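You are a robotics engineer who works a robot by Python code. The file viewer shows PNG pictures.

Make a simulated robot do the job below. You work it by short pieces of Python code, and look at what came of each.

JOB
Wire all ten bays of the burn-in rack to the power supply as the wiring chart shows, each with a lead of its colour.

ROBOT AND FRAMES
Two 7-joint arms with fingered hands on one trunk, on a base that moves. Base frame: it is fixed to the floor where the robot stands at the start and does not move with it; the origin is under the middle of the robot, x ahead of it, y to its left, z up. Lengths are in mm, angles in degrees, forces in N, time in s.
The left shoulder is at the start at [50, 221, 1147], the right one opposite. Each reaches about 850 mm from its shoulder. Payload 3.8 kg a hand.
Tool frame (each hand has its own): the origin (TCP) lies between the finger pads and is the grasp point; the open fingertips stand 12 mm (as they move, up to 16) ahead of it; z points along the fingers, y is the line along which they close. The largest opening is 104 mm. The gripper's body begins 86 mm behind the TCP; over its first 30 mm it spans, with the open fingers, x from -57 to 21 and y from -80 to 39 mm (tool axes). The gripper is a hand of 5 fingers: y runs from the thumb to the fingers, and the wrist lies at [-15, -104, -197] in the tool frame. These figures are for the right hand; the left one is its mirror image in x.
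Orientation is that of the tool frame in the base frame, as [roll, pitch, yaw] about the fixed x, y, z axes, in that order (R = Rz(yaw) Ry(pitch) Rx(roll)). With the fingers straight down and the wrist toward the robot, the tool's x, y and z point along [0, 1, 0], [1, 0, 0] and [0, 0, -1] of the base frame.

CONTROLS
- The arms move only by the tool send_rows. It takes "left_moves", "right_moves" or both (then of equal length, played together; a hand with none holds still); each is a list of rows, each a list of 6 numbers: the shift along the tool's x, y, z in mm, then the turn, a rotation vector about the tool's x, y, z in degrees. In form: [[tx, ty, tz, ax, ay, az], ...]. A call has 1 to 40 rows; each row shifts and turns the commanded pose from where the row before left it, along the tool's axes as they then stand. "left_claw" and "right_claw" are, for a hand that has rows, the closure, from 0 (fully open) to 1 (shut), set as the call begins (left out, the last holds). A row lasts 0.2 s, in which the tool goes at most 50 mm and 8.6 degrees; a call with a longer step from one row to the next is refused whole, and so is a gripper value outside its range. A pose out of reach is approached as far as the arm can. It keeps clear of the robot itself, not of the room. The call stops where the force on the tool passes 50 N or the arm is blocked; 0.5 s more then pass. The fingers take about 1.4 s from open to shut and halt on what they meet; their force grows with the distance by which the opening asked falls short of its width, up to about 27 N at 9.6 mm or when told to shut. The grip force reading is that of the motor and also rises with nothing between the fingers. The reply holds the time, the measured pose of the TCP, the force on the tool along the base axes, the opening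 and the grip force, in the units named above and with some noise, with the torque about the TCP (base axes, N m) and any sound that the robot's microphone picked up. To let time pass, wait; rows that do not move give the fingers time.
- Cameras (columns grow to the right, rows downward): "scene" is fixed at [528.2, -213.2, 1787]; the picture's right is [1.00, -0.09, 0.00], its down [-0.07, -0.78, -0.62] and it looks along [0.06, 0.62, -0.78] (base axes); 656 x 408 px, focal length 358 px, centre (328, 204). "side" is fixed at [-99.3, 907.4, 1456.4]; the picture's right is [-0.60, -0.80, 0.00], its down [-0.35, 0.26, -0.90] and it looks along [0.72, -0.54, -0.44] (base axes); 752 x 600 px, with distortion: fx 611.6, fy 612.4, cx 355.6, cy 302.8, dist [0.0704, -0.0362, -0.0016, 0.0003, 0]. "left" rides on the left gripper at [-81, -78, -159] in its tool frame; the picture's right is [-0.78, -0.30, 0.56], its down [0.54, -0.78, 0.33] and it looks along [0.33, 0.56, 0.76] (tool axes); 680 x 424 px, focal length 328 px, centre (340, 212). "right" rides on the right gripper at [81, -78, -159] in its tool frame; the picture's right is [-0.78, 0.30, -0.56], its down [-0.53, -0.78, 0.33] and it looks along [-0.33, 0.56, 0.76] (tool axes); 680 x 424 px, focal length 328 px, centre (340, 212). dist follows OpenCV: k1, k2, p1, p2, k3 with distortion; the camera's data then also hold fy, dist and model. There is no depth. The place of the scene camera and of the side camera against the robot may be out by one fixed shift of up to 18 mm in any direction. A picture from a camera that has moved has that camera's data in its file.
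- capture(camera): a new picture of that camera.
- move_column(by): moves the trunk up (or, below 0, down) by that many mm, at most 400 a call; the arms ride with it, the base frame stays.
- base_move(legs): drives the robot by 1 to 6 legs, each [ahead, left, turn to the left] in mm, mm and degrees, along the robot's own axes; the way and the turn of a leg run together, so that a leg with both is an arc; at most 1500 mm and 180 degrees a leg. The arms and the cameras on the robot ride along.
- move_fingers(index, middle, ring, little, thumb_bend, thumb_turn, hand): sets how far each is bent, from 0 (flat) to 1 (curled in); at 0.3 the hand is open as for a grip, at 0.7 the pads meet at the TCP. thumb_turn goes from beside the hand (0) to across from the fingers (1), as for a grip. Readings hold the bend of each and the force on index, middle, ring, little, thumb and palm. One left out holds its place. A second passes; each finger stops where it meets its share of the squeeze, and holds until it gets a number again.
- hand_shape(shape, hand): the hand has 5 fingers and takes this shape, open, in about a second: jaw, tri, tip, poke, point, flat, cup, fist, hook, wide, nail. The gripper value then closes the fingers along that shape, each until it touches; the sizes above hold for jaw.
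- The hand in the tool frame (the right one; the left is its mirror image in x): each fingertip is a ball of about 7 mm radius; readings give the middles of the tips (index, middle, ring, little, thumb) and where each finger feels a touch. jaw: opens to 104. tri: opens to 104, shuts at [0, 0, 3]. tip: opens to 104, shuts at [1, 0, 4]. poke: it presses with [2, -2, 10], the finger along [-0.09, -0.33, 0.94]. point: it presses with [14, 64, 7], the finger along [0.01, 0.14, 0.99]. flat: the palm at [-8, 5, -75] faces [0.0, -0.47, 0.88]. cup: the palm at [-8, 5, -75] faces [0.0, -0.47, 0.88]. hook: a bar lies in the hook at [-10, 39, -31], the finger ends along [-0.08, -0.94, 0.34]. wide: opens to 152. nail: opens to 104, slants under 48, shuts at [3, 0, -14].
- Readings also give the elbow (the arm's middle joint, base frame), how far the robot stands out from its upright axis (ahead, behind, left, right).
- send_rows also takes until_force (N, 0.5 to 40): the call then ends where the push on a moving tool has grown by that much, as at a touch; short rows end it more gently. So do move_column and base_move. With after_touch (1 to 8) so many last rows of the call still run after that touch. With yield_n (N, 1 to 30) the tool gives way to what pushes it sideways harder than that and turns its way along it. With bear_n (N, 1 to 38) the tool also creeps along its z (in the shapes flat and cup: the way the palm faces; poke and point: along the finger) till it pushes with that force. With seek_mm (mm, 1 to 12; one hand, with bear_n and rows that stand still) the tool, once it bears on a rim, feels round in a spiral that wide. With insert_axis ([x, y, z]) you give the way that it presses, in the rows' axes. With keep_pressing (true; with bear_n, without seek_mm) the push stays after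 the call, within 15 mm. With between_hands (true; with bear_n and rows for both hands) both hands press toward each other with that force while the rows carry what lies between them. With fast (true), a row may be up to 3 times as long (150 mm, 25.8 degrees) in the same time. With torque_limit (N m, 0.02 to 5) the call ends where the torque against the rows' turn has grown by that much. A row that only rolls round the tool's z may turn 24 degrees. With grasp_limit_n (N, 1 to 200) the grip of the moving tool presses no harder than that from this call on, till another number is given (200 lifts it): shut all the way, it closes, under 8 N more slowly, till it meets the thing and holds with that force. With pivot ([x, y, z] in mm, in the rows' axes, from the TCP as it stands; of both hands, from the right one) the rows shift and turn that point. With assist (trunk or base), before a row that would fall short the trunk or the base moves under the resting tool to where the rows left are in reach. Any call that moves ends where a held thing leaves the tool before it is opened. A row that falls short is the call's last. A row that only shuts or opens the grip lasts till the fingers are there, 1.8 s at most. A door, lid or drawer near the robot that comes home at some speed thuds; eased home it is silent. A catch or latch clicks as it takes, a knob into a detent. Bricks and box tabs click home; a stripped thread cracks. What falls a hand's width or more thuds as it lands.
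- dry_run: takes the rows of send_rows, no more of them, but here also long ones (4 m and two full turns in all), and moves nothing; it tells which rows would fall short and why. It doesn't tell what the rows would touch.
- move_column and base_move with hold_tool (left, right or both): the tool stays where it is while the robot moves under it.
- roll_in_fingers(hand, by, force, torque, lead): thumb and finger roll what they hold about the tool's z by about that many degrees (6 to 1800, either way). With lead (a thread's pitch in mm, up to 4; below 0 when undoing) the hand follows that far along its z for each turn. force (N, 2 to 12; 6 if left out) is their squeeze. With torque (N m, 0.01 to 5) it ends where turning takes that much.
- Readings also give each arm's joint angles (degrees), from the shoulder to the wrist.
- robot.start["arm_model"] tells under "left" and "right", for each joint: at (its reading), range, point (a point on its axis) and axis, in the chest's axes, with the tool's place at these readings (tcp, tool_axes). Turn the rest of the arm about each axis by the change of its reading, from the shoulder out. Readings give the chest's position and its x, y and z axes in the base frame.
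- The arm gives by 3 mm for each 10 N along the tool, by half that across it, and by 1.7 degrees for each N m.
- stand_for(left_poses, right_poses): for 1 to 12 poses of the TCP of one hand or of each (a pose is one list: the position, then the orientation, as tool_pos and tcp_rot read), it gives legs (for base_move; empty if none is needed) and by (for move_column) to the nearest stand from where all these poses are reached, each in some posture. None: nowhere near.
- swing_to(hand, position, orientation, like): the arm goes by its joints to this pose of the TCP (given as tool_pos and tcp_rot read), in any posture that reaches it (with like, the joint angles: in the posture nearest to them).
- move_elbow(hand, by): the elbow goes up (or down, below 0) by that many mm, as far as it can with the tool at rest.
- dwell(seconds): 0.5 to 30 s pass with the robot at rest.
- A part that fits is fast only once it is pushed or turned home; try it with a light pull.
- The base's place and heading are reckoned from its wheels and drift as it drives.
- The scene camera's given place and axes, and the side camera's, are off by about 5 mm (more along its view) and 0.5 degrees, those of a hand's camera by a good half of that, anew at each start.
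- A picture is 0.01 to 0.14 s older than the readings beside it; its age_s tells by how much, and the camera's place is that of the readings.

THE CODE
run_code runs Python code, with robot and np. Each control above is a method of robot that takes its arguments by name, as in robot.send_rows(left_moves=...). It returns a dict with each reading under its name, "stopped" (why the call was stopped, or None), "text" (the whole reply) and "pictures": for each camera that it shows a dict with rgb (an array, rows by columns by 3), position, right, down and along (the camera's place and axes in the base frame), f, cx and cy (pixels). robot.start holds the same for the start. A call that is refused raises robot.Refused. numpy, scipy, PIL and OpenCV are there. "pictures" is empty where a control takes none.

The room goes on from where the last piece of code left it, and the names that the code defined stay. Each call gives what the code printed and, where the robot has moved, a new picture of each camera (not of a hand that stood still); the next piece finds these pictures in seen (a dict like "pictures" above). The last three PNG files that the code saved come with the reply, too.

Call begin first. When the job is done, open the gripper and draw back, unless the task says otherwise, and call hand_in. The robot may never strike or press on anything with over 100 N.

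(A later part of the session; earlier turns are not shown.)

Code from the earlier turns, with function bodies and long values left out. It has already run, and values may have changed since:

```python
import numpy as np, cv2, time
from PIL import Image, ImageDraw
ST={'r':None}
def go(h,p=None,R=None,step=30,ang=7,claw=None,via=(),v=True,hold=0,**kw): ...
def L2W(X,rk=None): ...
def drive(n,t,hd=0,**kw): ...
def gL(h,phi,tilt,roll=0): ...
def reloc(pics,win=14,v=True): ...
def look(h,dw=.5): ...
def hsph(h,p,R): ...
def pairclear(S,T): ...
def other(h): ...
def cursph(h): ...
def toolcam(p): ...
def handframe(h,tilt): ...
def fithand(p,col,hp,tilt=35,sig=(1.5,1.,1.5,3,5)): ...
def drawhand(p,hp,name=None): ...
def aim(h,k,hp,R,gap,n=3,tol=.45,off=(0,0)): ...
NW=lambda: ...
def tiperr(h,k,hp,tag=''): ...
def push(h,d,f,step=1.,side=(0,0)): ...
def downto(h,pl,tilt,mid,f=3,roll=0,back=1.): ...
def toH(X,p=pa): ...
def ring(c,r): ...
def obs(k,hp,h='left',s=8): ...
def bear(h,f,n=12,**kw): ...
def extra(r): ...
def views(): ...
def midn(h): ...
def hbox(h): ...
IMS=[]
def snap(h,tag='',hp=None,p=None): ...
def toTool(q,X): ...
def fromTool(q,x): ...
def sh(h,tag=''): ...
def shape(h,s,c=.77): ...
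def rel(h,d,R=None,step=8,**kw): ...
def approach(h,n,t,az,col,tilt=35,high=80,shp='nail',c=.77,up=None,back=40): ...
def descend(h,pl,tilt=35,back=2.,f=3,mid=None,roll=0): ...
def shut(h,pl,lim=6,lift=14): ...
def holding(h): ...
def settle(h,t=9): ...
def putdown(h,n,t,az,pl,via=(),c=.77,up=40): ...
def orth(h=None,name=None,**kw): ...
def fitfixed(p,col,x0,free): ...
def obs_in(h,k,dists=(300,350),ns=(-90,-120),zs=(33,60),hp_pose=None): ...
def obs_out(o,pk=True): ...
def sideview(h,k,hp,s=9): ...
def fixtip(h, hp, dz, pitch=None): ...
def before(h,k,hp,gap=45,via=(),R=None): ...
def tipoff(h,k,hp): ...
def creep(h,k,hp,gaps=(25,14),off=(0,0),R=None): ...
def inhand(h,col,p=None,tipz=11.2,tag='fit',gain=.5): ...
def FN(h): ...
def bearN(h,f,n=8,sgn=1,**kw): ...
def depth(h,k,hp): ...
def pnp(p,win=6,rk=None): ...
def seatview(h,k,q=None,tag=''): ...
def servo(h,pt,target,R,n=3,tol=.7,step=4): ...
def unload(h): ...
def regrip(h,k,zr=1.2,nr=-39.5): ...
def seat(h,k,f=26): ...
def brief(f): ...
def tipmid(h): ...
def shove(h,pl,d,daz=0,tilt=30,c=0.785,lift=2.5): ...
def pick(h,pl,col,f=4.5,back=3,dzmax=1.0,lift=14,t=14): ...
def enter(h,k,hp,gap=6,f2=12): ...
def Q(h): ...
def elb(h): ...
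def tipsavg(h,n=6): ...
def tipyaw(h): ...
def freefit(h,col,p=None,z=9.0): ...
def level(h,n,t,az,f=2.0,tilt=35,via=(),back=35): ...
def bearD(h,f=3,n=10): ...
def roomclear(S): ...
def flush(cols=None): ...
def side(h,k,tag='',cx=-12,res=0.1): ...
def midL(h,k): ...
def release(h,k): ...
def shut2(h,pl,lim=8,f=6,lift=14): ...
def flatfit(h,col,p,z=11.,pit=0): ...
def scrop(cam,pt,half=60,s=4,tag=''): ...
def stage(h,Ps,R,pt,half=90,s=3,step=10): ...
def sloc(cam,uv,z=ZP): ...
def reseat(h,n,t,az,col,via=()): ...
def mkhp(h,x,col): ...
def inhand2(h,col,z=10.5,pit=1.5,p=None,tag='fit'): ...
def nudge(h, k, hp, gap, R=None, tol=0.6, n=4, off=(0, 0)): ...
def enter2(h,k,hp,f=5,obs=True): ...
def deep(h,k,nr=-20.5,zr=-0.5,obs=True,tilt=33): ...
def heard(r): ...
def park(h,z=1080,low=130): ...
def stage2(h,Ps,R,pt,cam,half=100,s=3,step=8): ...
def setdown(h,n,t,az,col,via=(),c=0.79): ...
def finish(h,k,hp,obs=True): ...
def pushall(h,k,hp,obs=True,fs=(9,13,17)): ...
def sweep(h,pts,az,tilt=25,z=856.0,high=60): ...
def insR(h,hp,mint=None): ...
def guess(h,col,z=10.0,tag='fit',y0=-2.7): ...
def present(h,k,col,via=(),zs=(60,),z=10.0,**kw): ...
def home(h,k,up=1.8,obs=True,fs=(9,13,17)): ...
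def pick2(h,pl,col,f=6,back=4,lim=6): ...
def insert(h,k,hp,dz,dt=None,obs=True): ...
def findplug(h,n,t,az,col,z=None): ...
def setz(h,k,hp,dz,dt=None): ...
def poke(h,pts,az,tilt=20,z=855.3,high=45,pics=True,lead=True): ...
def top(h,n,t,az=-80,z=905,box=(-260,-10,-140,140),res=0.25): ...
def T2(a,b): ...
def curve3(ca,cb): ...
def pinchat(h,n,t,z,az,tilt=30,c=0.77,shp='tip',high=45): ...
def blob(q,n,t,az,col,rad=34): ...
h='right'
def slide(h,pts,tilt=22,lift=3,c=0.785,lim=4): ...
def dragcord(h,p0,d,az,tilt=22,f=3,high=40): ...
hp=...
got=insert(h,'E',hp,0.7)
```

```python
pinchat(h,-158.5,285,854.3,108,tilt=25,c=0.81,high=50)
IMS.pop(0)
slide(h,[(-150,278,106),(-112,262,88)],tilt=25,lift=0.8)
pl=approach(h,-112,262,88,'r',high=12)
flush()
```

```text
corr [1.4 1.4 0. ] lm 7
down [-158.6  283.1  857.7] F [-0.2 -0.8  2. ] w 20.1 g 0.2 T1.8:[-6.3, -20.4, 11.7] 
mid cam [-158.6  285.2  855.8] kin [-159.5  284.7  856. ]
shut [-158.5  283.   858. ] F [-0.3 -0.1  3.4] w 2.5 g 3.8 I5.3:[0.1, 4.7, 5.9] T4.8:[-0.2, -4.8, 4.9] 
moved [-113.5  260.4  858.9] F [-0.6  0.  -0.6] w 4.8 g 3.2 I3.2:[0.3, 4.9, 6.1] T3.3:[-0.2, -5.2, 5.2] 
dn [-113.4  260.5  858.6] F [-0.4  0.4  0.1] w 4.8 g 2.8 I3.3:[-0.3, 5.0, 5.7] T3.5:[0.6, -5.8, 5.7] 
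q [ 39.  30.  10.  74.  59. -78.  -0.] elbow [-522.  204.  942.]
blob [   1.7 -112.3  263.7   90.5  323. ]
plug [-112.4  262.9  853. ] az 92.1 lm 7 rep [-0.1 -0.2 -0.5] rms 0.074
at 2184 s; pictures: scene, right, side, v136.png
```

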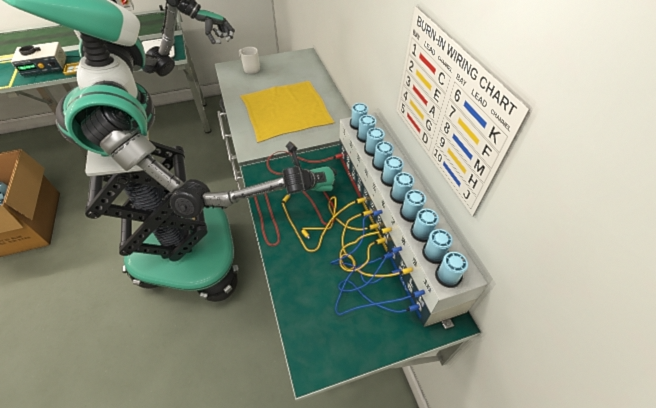

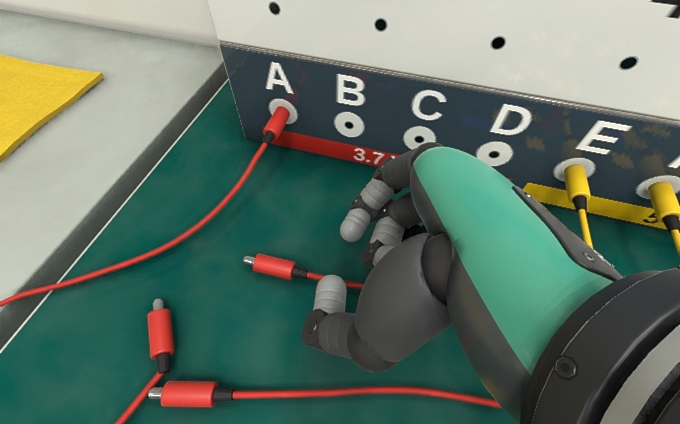

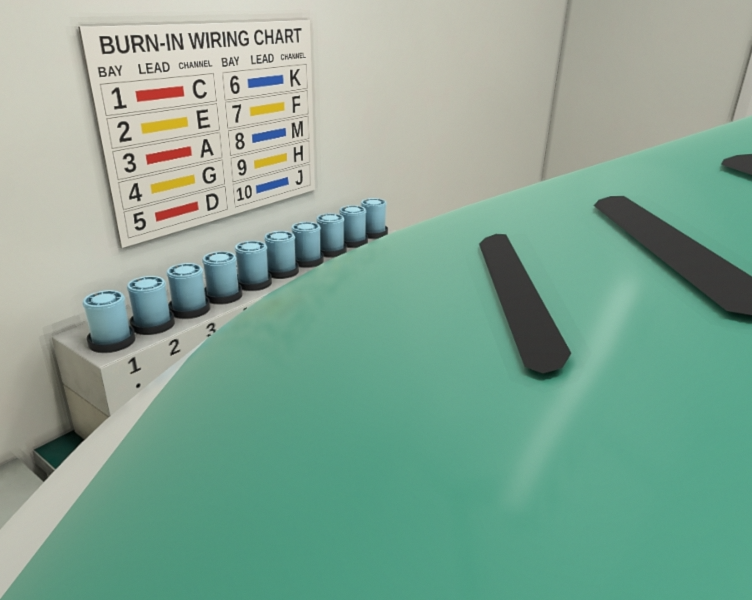

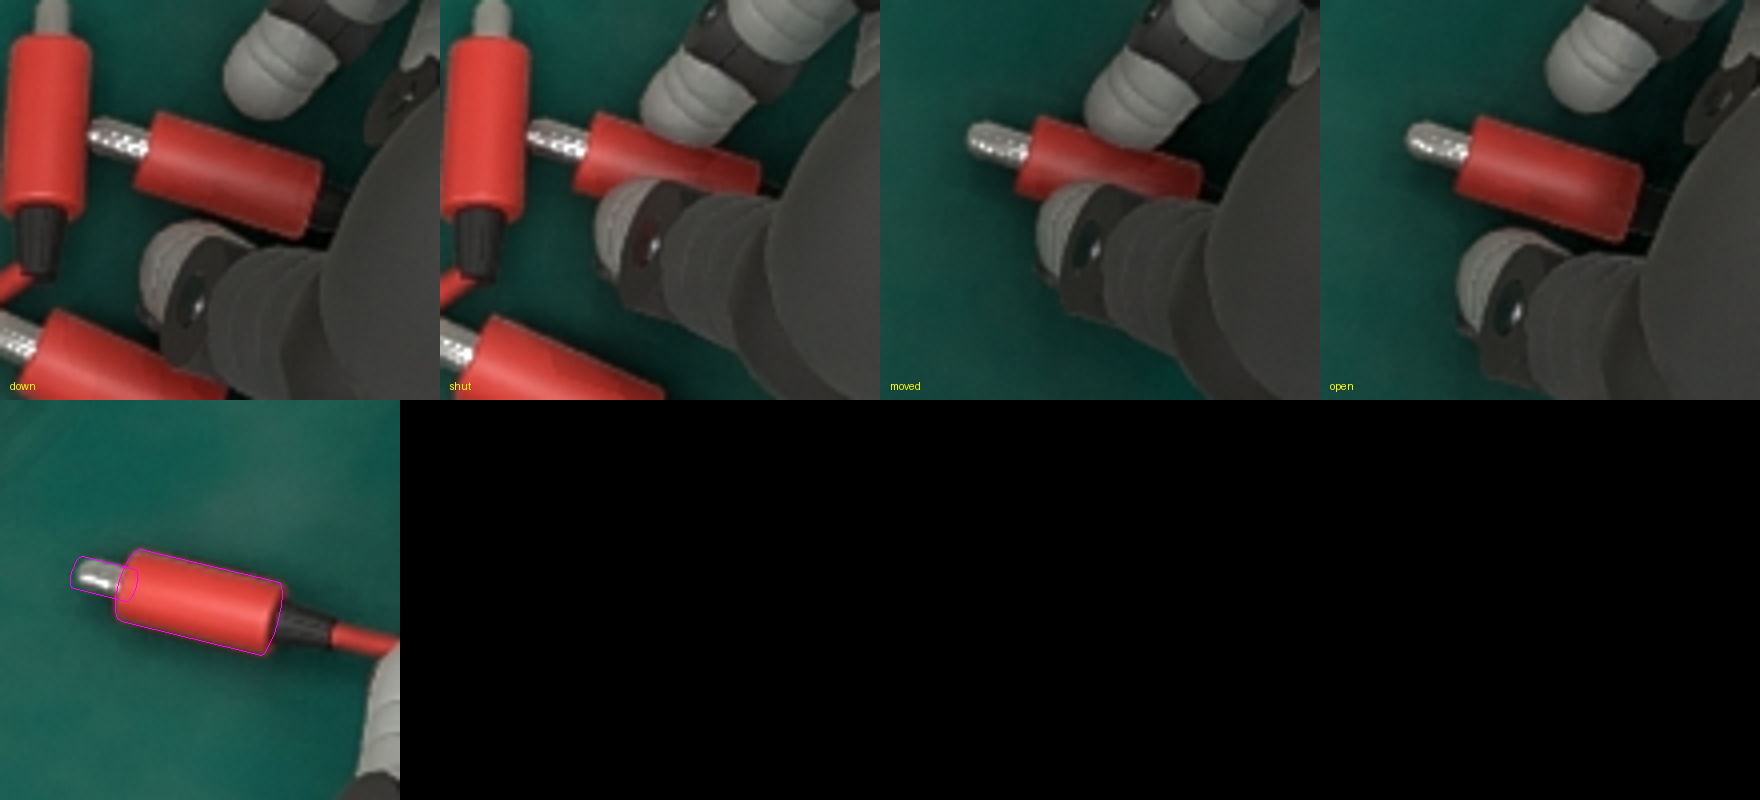

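```python
hp=pick2(h,pl,'r',back=3)
if hp and ST['r'][h+'_width']>4.4:
    hp=present(h,'D','r',via=[(L2W([-114,260,888]),gL(h,88,34)),(L2W([-125,215,900]),gL(h,50,33)),(L2W([-105,155,898]),gL(h,16,32))])
flush()
```

```text
down [-111.2  265.1  840.5] F [-0.3  0.6  5.2] w 23.6 g 0.0 R1.7:[-34.3, 24.2, -28.9] L4.4:[-45.8, 11.6, -41.3] 
plug from pinch (along,left,up) [ 2.7  1.1 -1. ] lm 6 dz -1.1
shut [-111.2  265.5  840. ] F [1.6 1.6 4. ] w 5.6 g 6.2 I6.3:[3.6, 3.8, -12.8] R0.6:[-33.8, 18.1, -30.6] L0.4:[-47.8, 9.7, -39.6] T6.6:[2.2, -7.5, -13.4] 
lift [-112.9  264.2  851.3] F [ 0.5  0.6 -0.6] w 4.8 g 2.9 I3.3:[1.8, 3.7, -12.0] T3.5:[2.4, -8.2, -13.0] 
   flat yaw 3.5 -> pitch 1.0 w 4.8
inhand [-3.7  2.8 10.   3.9  1. ] tip [17.8  4.2 10.4] 0.197
   flat yaw 3.6 -> pitch 0.9 w 4.8
inhand [-3.7  2.8 10.   3.9  0.9] tip [17.7  4.3 10.3] 0.198
before [-62.  132.4 878. ] F [-0.   0.2  0. ] w 4.8 g 3.1 I2.9:[1.4, 4.1, -12.7] T3.1:[2.2, -7.0, -13.5] 
q [ 45.  14.   3.  76. -26. -82.  94.] elbow [-483.  284.  932.]
   flat yaw 0.8 -> pitch 6.0 w 4.8
inhand [-3.3  2.7 10.   6.3  6. ] tip [18.   5.  12.2] 0.183
  gap 32 tip [-30.5  -0.2  -1.8] lm 10
  gap 22 tip [-22.5  -0.6  -0.3] lm 9
 at [-7.8 -0.5 -0.2] [ 58.  13.   1.  56. -29. -81.  96.] clear 8.0
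view [-120.  485.  947.] [ 76.  -3. -77.  54. -57.  37. -32.] m 20 cl 29
own lm 4 obs lm 15 tip [-7.2 -0.7 -0.6] axis [ 1.   -0.01 -0.03]
at 2217 s; pictures: scene, right, left, side, v137.png
```

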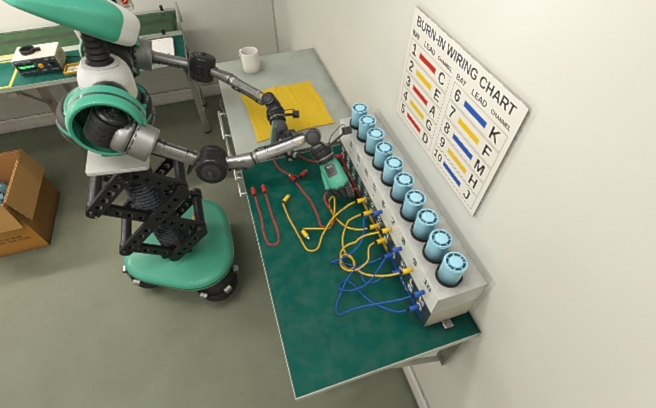

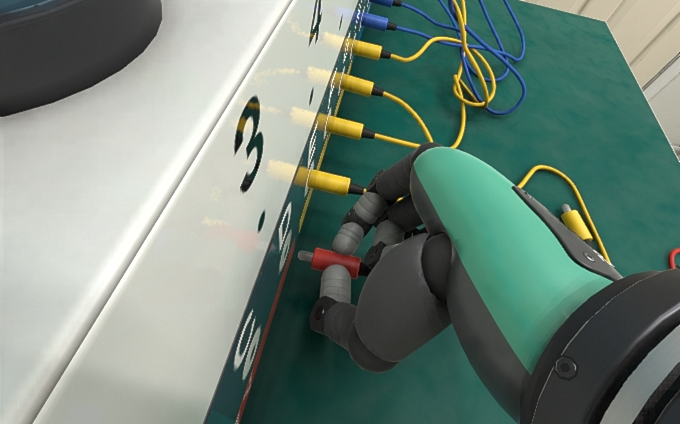

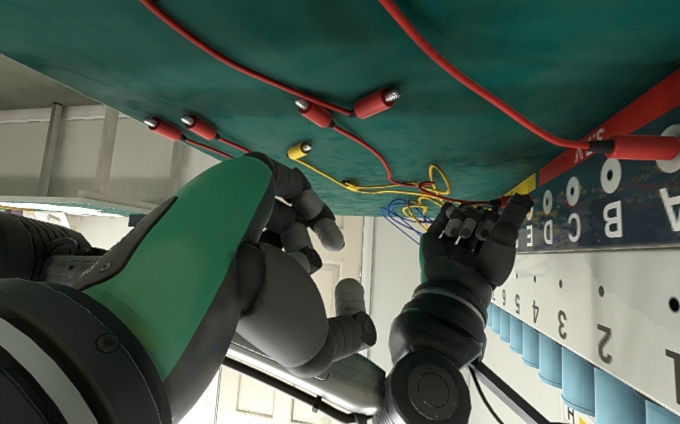

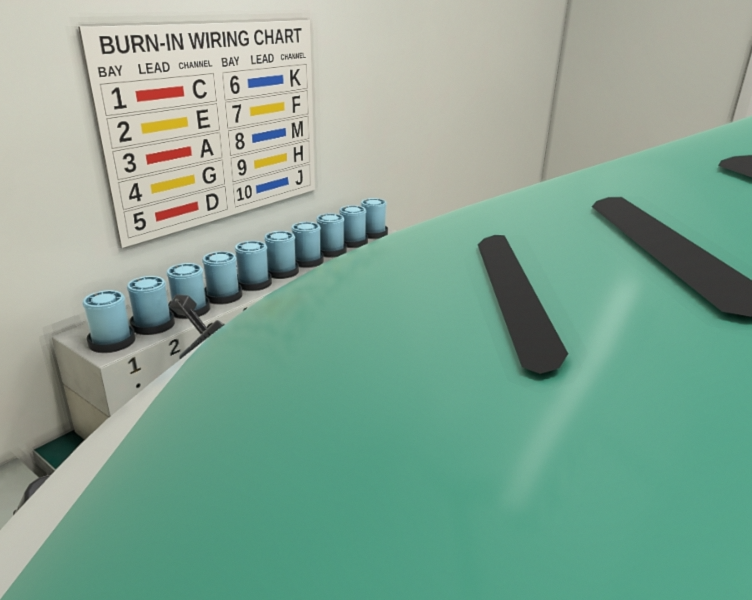

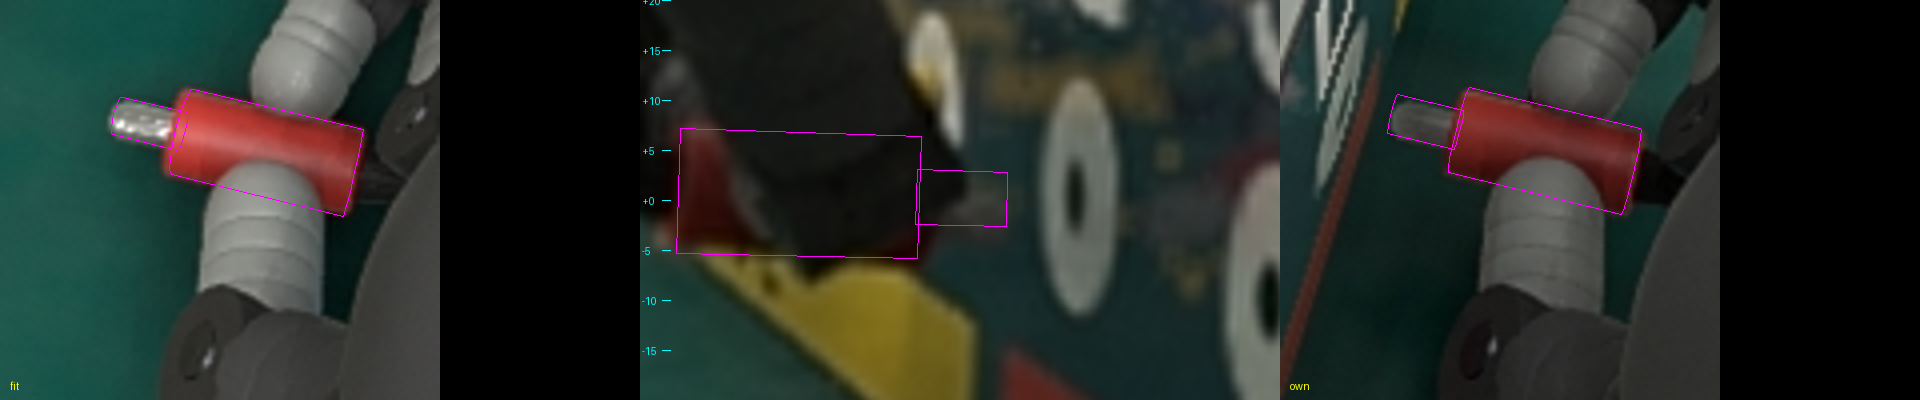

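```python
def bright(i=-2,g=0.6):
    a=np.asarray(IMS[i]).astype(float)/255; IMS[i]=Image.fromarray((255*a**g).astype(np.uint8))
hp=fixtip(h,hp,-1.0,pitch=-3.5)
R=insR(h,hp)
print(nudge(h,'D',hp,8,R=R))
sideview(h,'D',hp); bright(); flush()
```

```text
tip now [18.3  4.5 11.2] [4.61 2.5 ]
[-8.63  0.06  0.16]
own lm 8 obs lm 15 tip [-7.5  0.1  0.7] axis [ 1.   -0.01 -0.03]
at 2220 s; pictures: scene, right, side, v138.png
```

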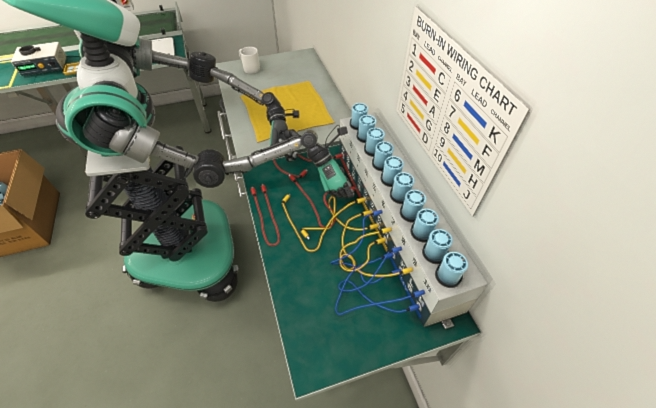

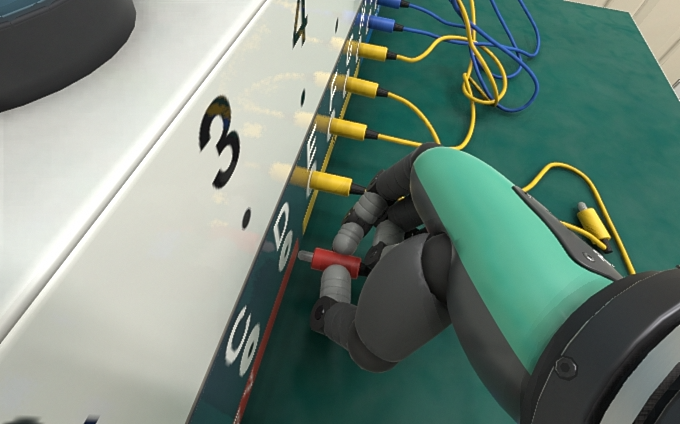

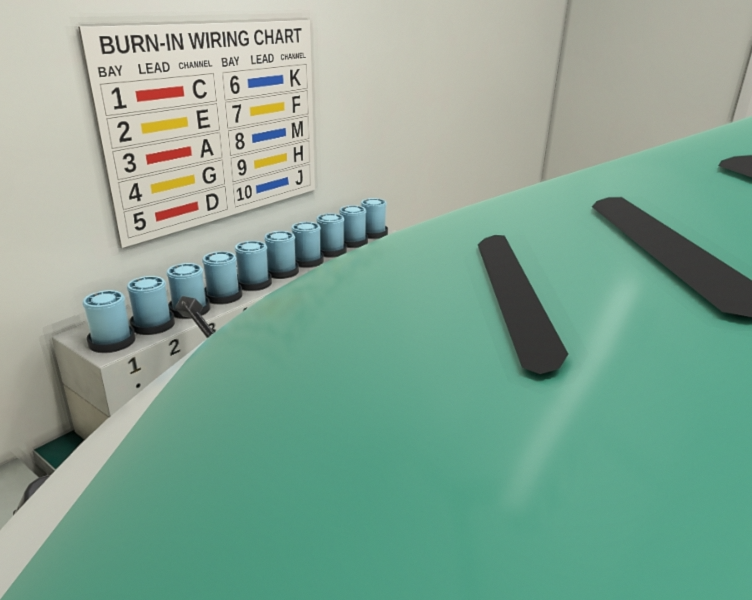

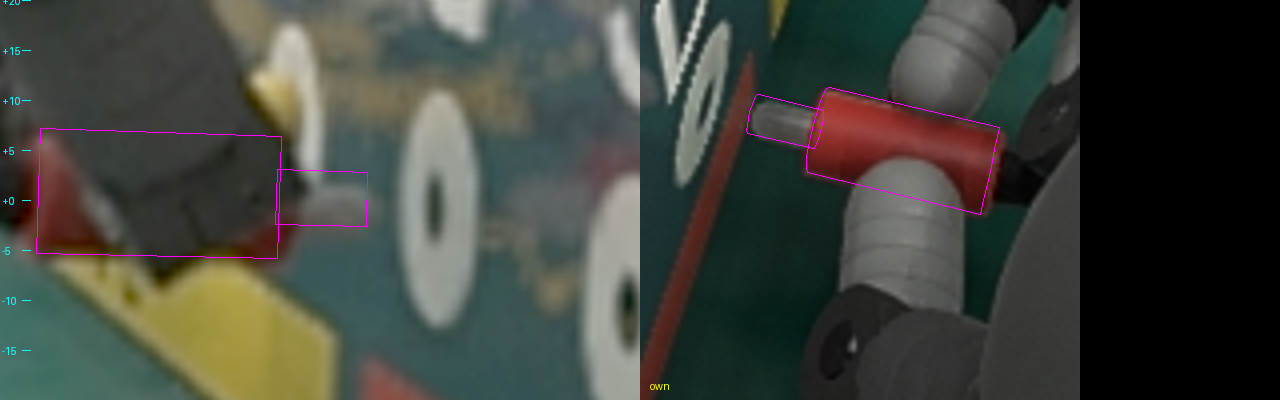

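```python
got=insert(h,'D',hp,-0.4); print(got)
flush()
```

```text
at [-2.4  0.4  0.3]
mouth [-15.5 131.9 879.1] F [-3.6  0.6 -0.4] w 4.7 g 5.8 I5.4:[2.3, 4.1, -10.0] T5.3:[2.6, -7.2, -11.4] 
 depth [ 2.7 -0.2  1.2]
b5 [-15.4 132.6 878.3] F [-4.3 -0.2 -0.1] w 4.7 g 12.3 I12.0:[5.5, 4.5, -8.6] T10.9:[2.9, -7.4, -10.4] 
 depth [2.9 0.5 0.3]
b9 [-13.2 133.4 879.2] F [-8.7  1.1 -1.9] w 4.7 g 23.5 I21.7:[2.9, 4.1, -7.9] T21.5:[3.0, -6.3, -9.0] 
 depth [5.1 1.3 1.3]
   >> ['heard: snap']
b13 [ -9.4 132.  878. ] F [-8.   1.1 -0.4] w 4.8 g 24.2 I21.7:[1.8, 4.4, -8.3] T21.5:[3.6, -7.0, -8.6] 
 depth [ 8.8 -0.1  0.1]
firm [ -8.  132.1 877.8] F [-14.    1.4  -1.4] w 4.8 g 23.7 I22.2:[0.8, 4.0, -8.3] T21.3:[2.7, -6.5, -9.2] 
 depth [10.2  0.1 -0.1]
True
at 2236 s; pictures: scene, right, side, v139.png
```

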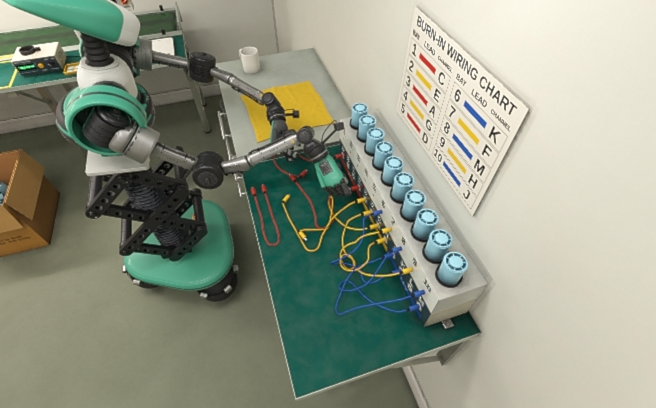

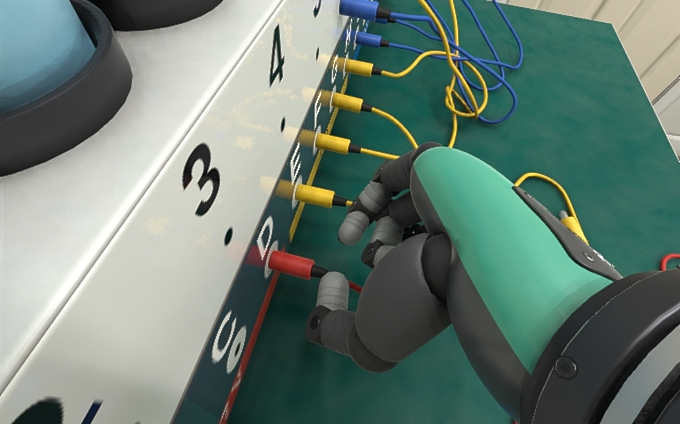

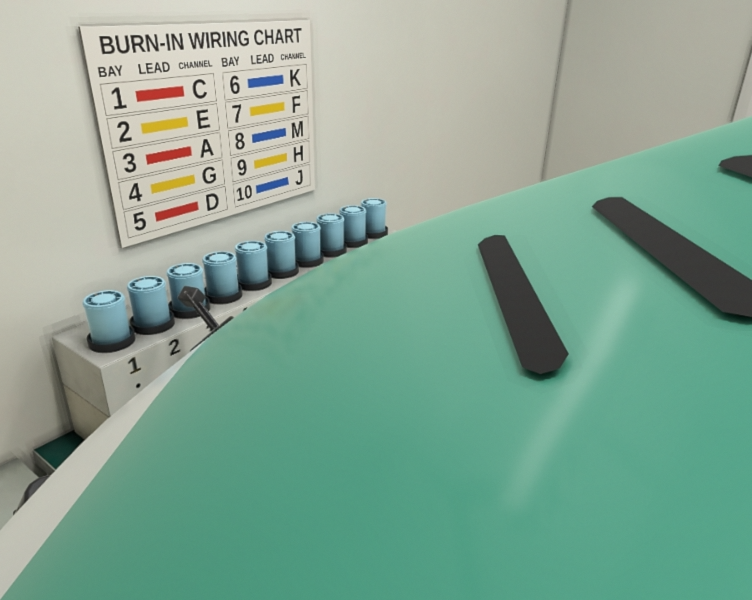

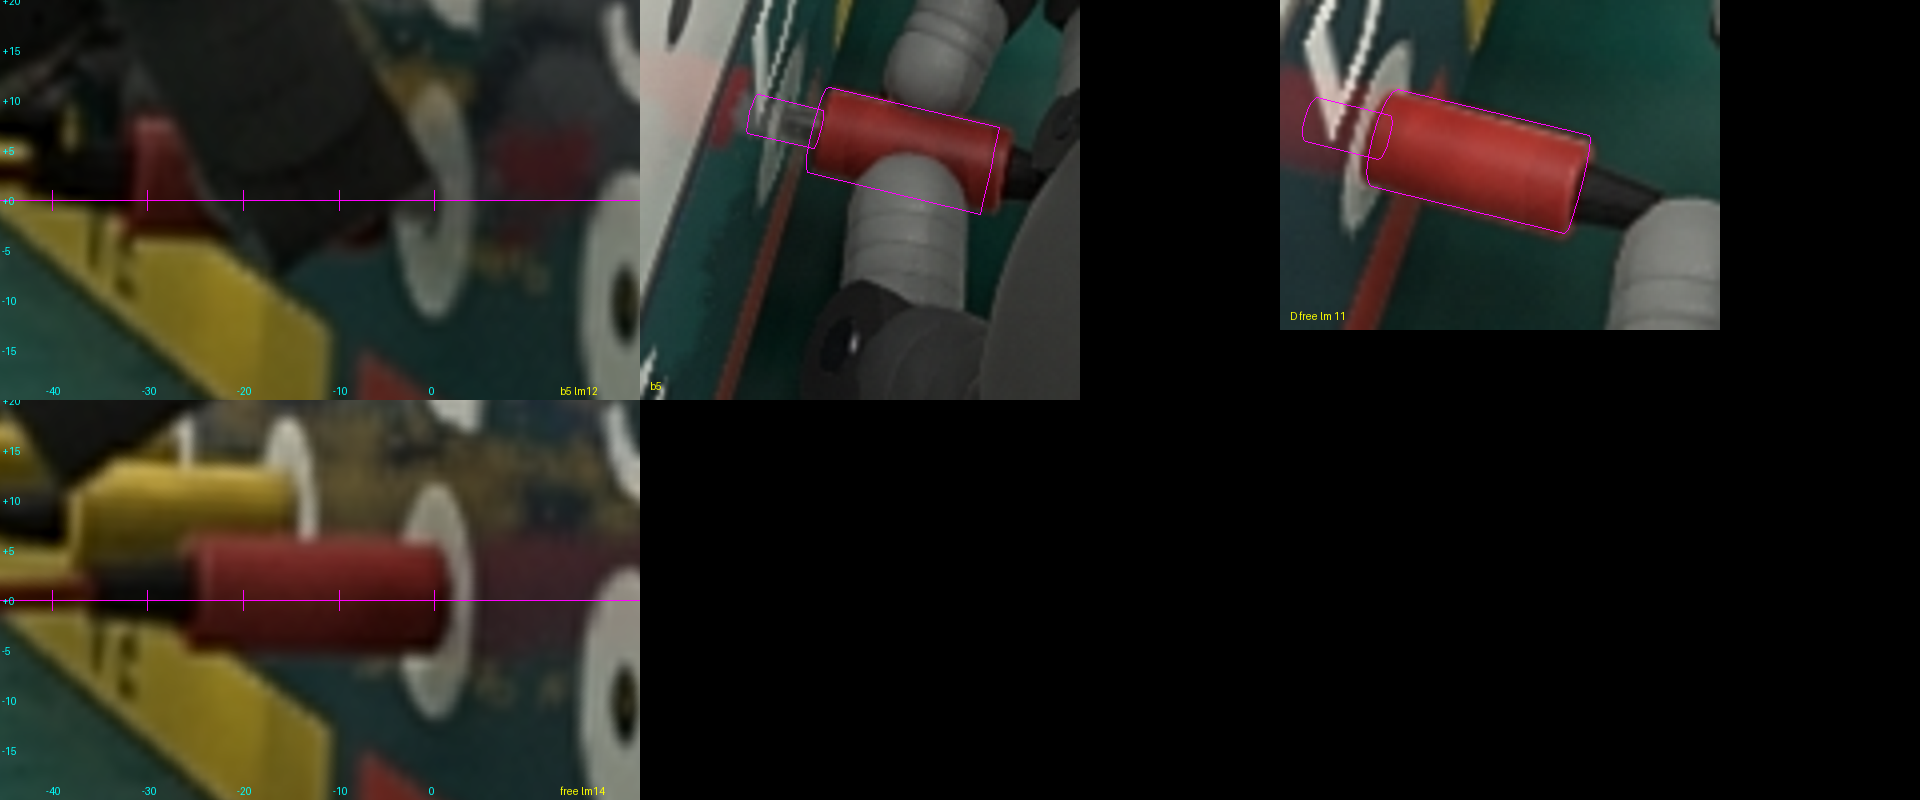

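```python
rel(h,[-55,10,35],step=12)
obs_out('left')
go(h,L2W([-260,60,1000]),gL(h,55,35),step=25,v=False)
drive(-732,450)
reloc([look('right')],win=20)
top(h,-300,-20,75,935,box=(-340,-10,-60,340),res=0.3)
flush()
```

```text
park left None [-3.9, 75.9, 39.3, 135.2, 82.2, -75.2, 64.7]
 q [  31.   40.   19.  135.   61. -108.   54.] [-575.  992.  954.]
base [-731.75  446.82    0.85] None
reloc [20] moved [ 1.75 -0.18  0.17] res 0.04
at 2253 s; pictures: scene, right, left, side, t140.png
```

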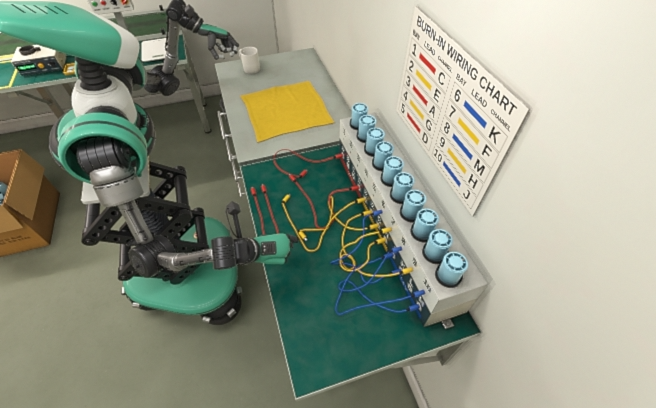

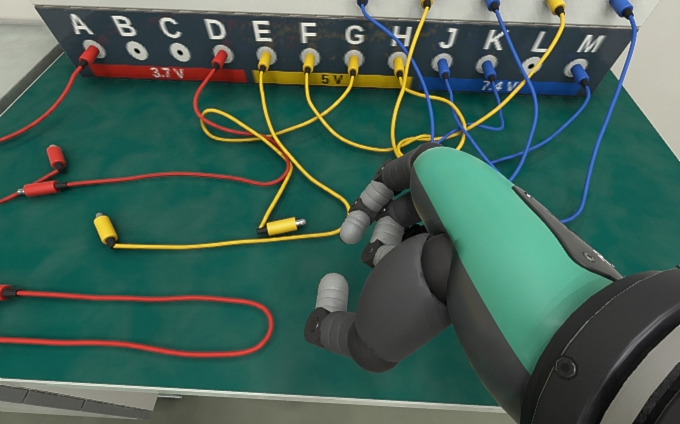

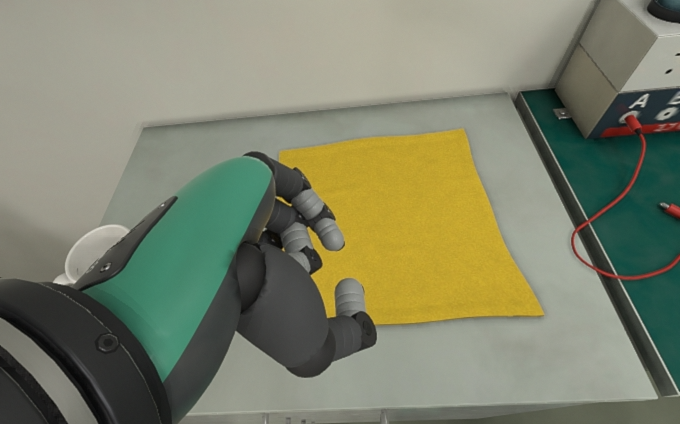

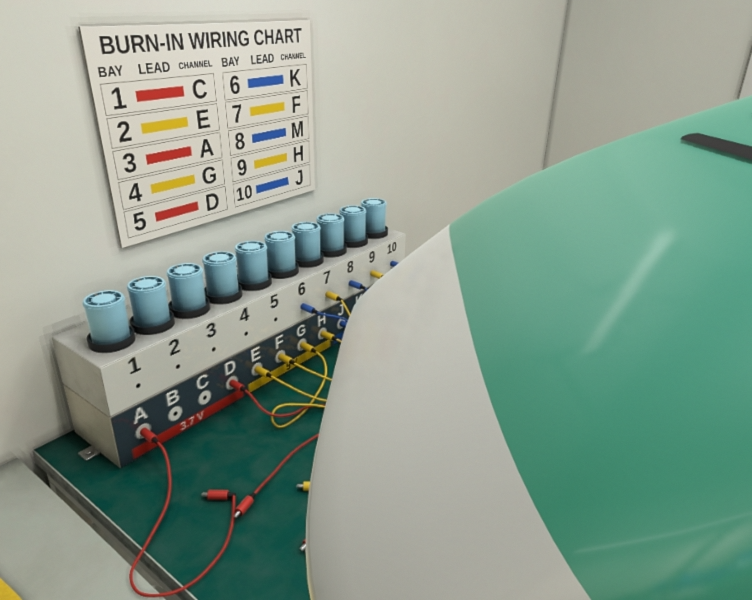

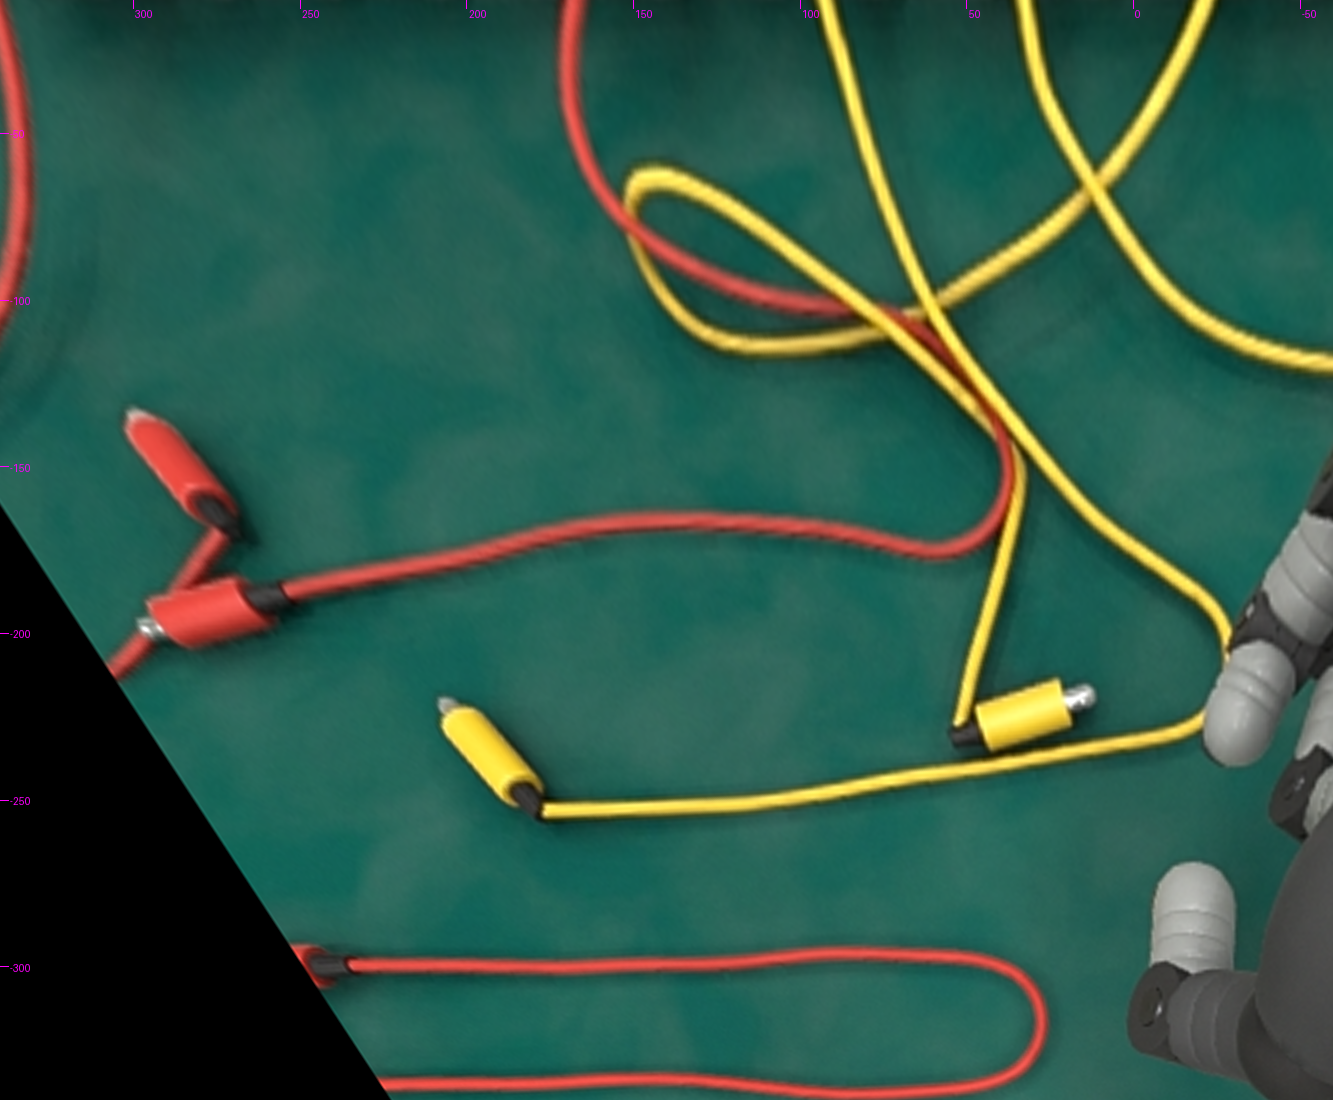

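```python
dragcord(h,(-244,73),(-36,-4),95,high=50)
dragcord(h,(-240,-3),(-30,-3),92,high=30) if False else None
top(h,-290,-30,80,915,box=(-330,-130,-60,240),res=0.27)
flush()
```

```text
on [-238.8   70.9  858.8] F [-0.8  0.3  3.3] w 0.2 g 4.3  
drag [-273.1   68.6  858.8] F [ 1.5 -0.1  4.6] w 0.2 g 3.8
at 2276 s; pictures: scene, right, side, t141.png, v142.png
```

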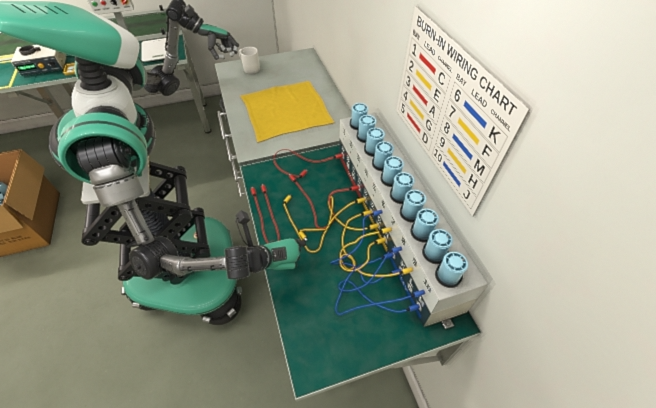

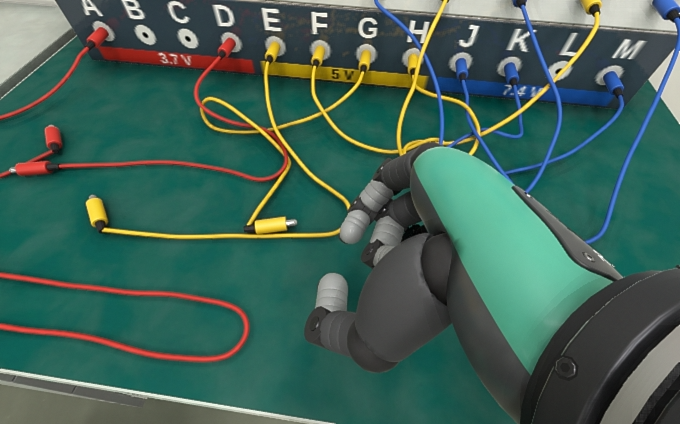

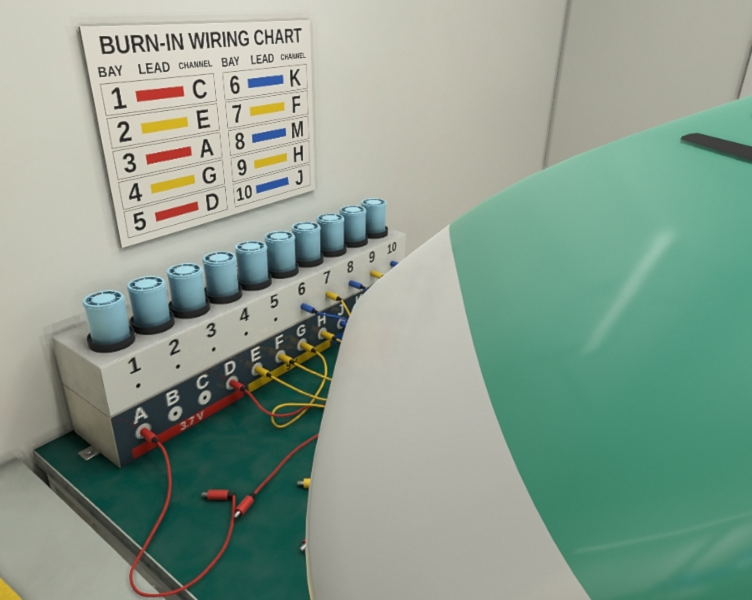

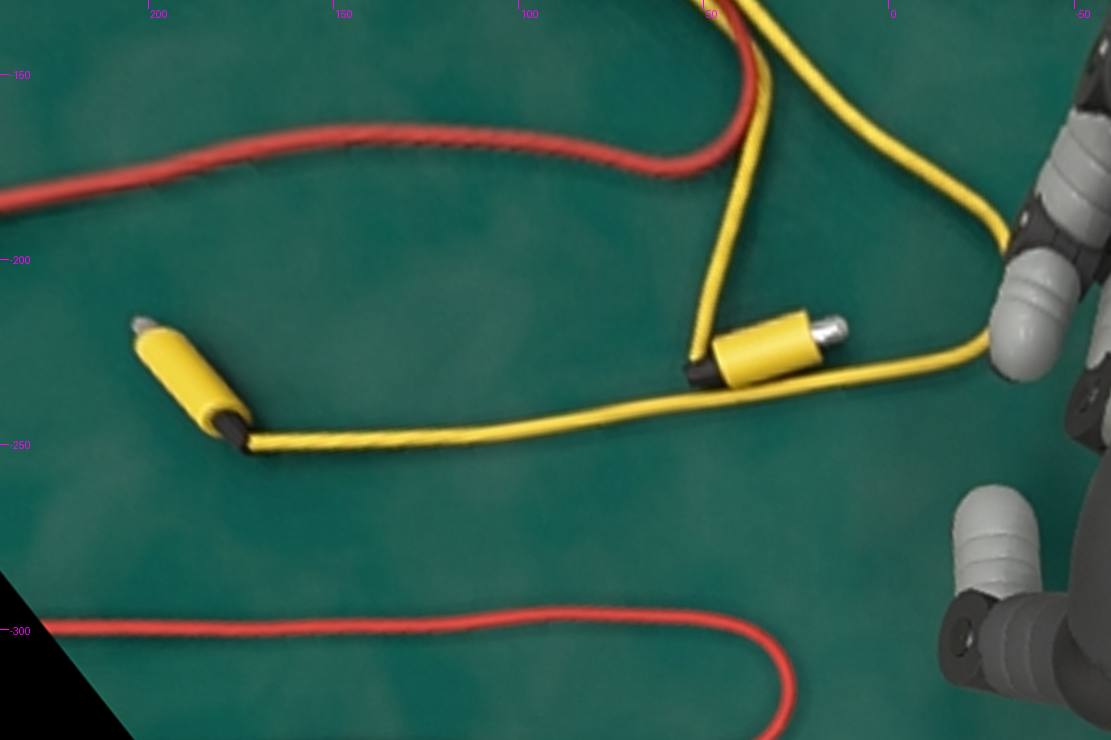

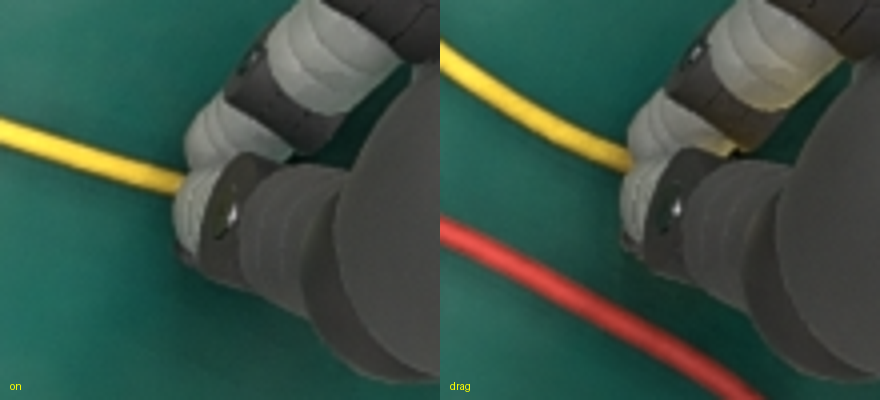

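```python
pinchat(h,-224,31,855.0,107,tilt=22,c=0.80,high=40)
IMS.pop(0)
slide(h,[(-197,29,112)],lift=0.8,c=0.80)
top(h,-290,-30,80,915,box=(-330,-100,-60,240),res=0.27)
flush()
```

```text
corr [-0.2  1.   0. ] lm 4
right at [498.2 468.8 858.1] err [ 1.52 -1.69  0.19] 0.2 F [1.0, 0.2, 0.8] w 20.1 STOP stopped in row 8 (right hand): the force on the tool changed by as much as was asked; the commanded pose now lies on the row's line, as far along as the tool got
down [-223.    28.2  858.1] F [ 1.  -0.1  0.8] w 20.1 g 0.1 T0.9:[-6.0, -19.8, 10.7] stopped in row 8 (right hand): the force on the tool changed by as muc
mid cam [-223.    30.2  855. ] kin [-223.8   29.5  855.2]
shut [-223.2   28.1  859.4] F [ 0.8 -0.5  2.5] w 0.0 g 4.2 I7.0:[1.2, 4.4, 5.9] T5.9:[-0.6, -7.1, 5.6] 
moved [-198.6   29.6  860.4] F [-1.3 -0.6  1.7] w 0.0 g 3.3 I5.0:[1.0, 2.4, 6.8] T5.9:[0.4, -7.4, 6.1] 
dn [-198.5   29.7  860.4] F [-0.1  0.3  1.1] w 0.0 g 4.3 I4.9:[0.5, 3.1, 7.8] T5.9:[0.7, -7.6, 5.6]
at 2301 s; pictures: scene, right, side, t143.png, v144.png
```

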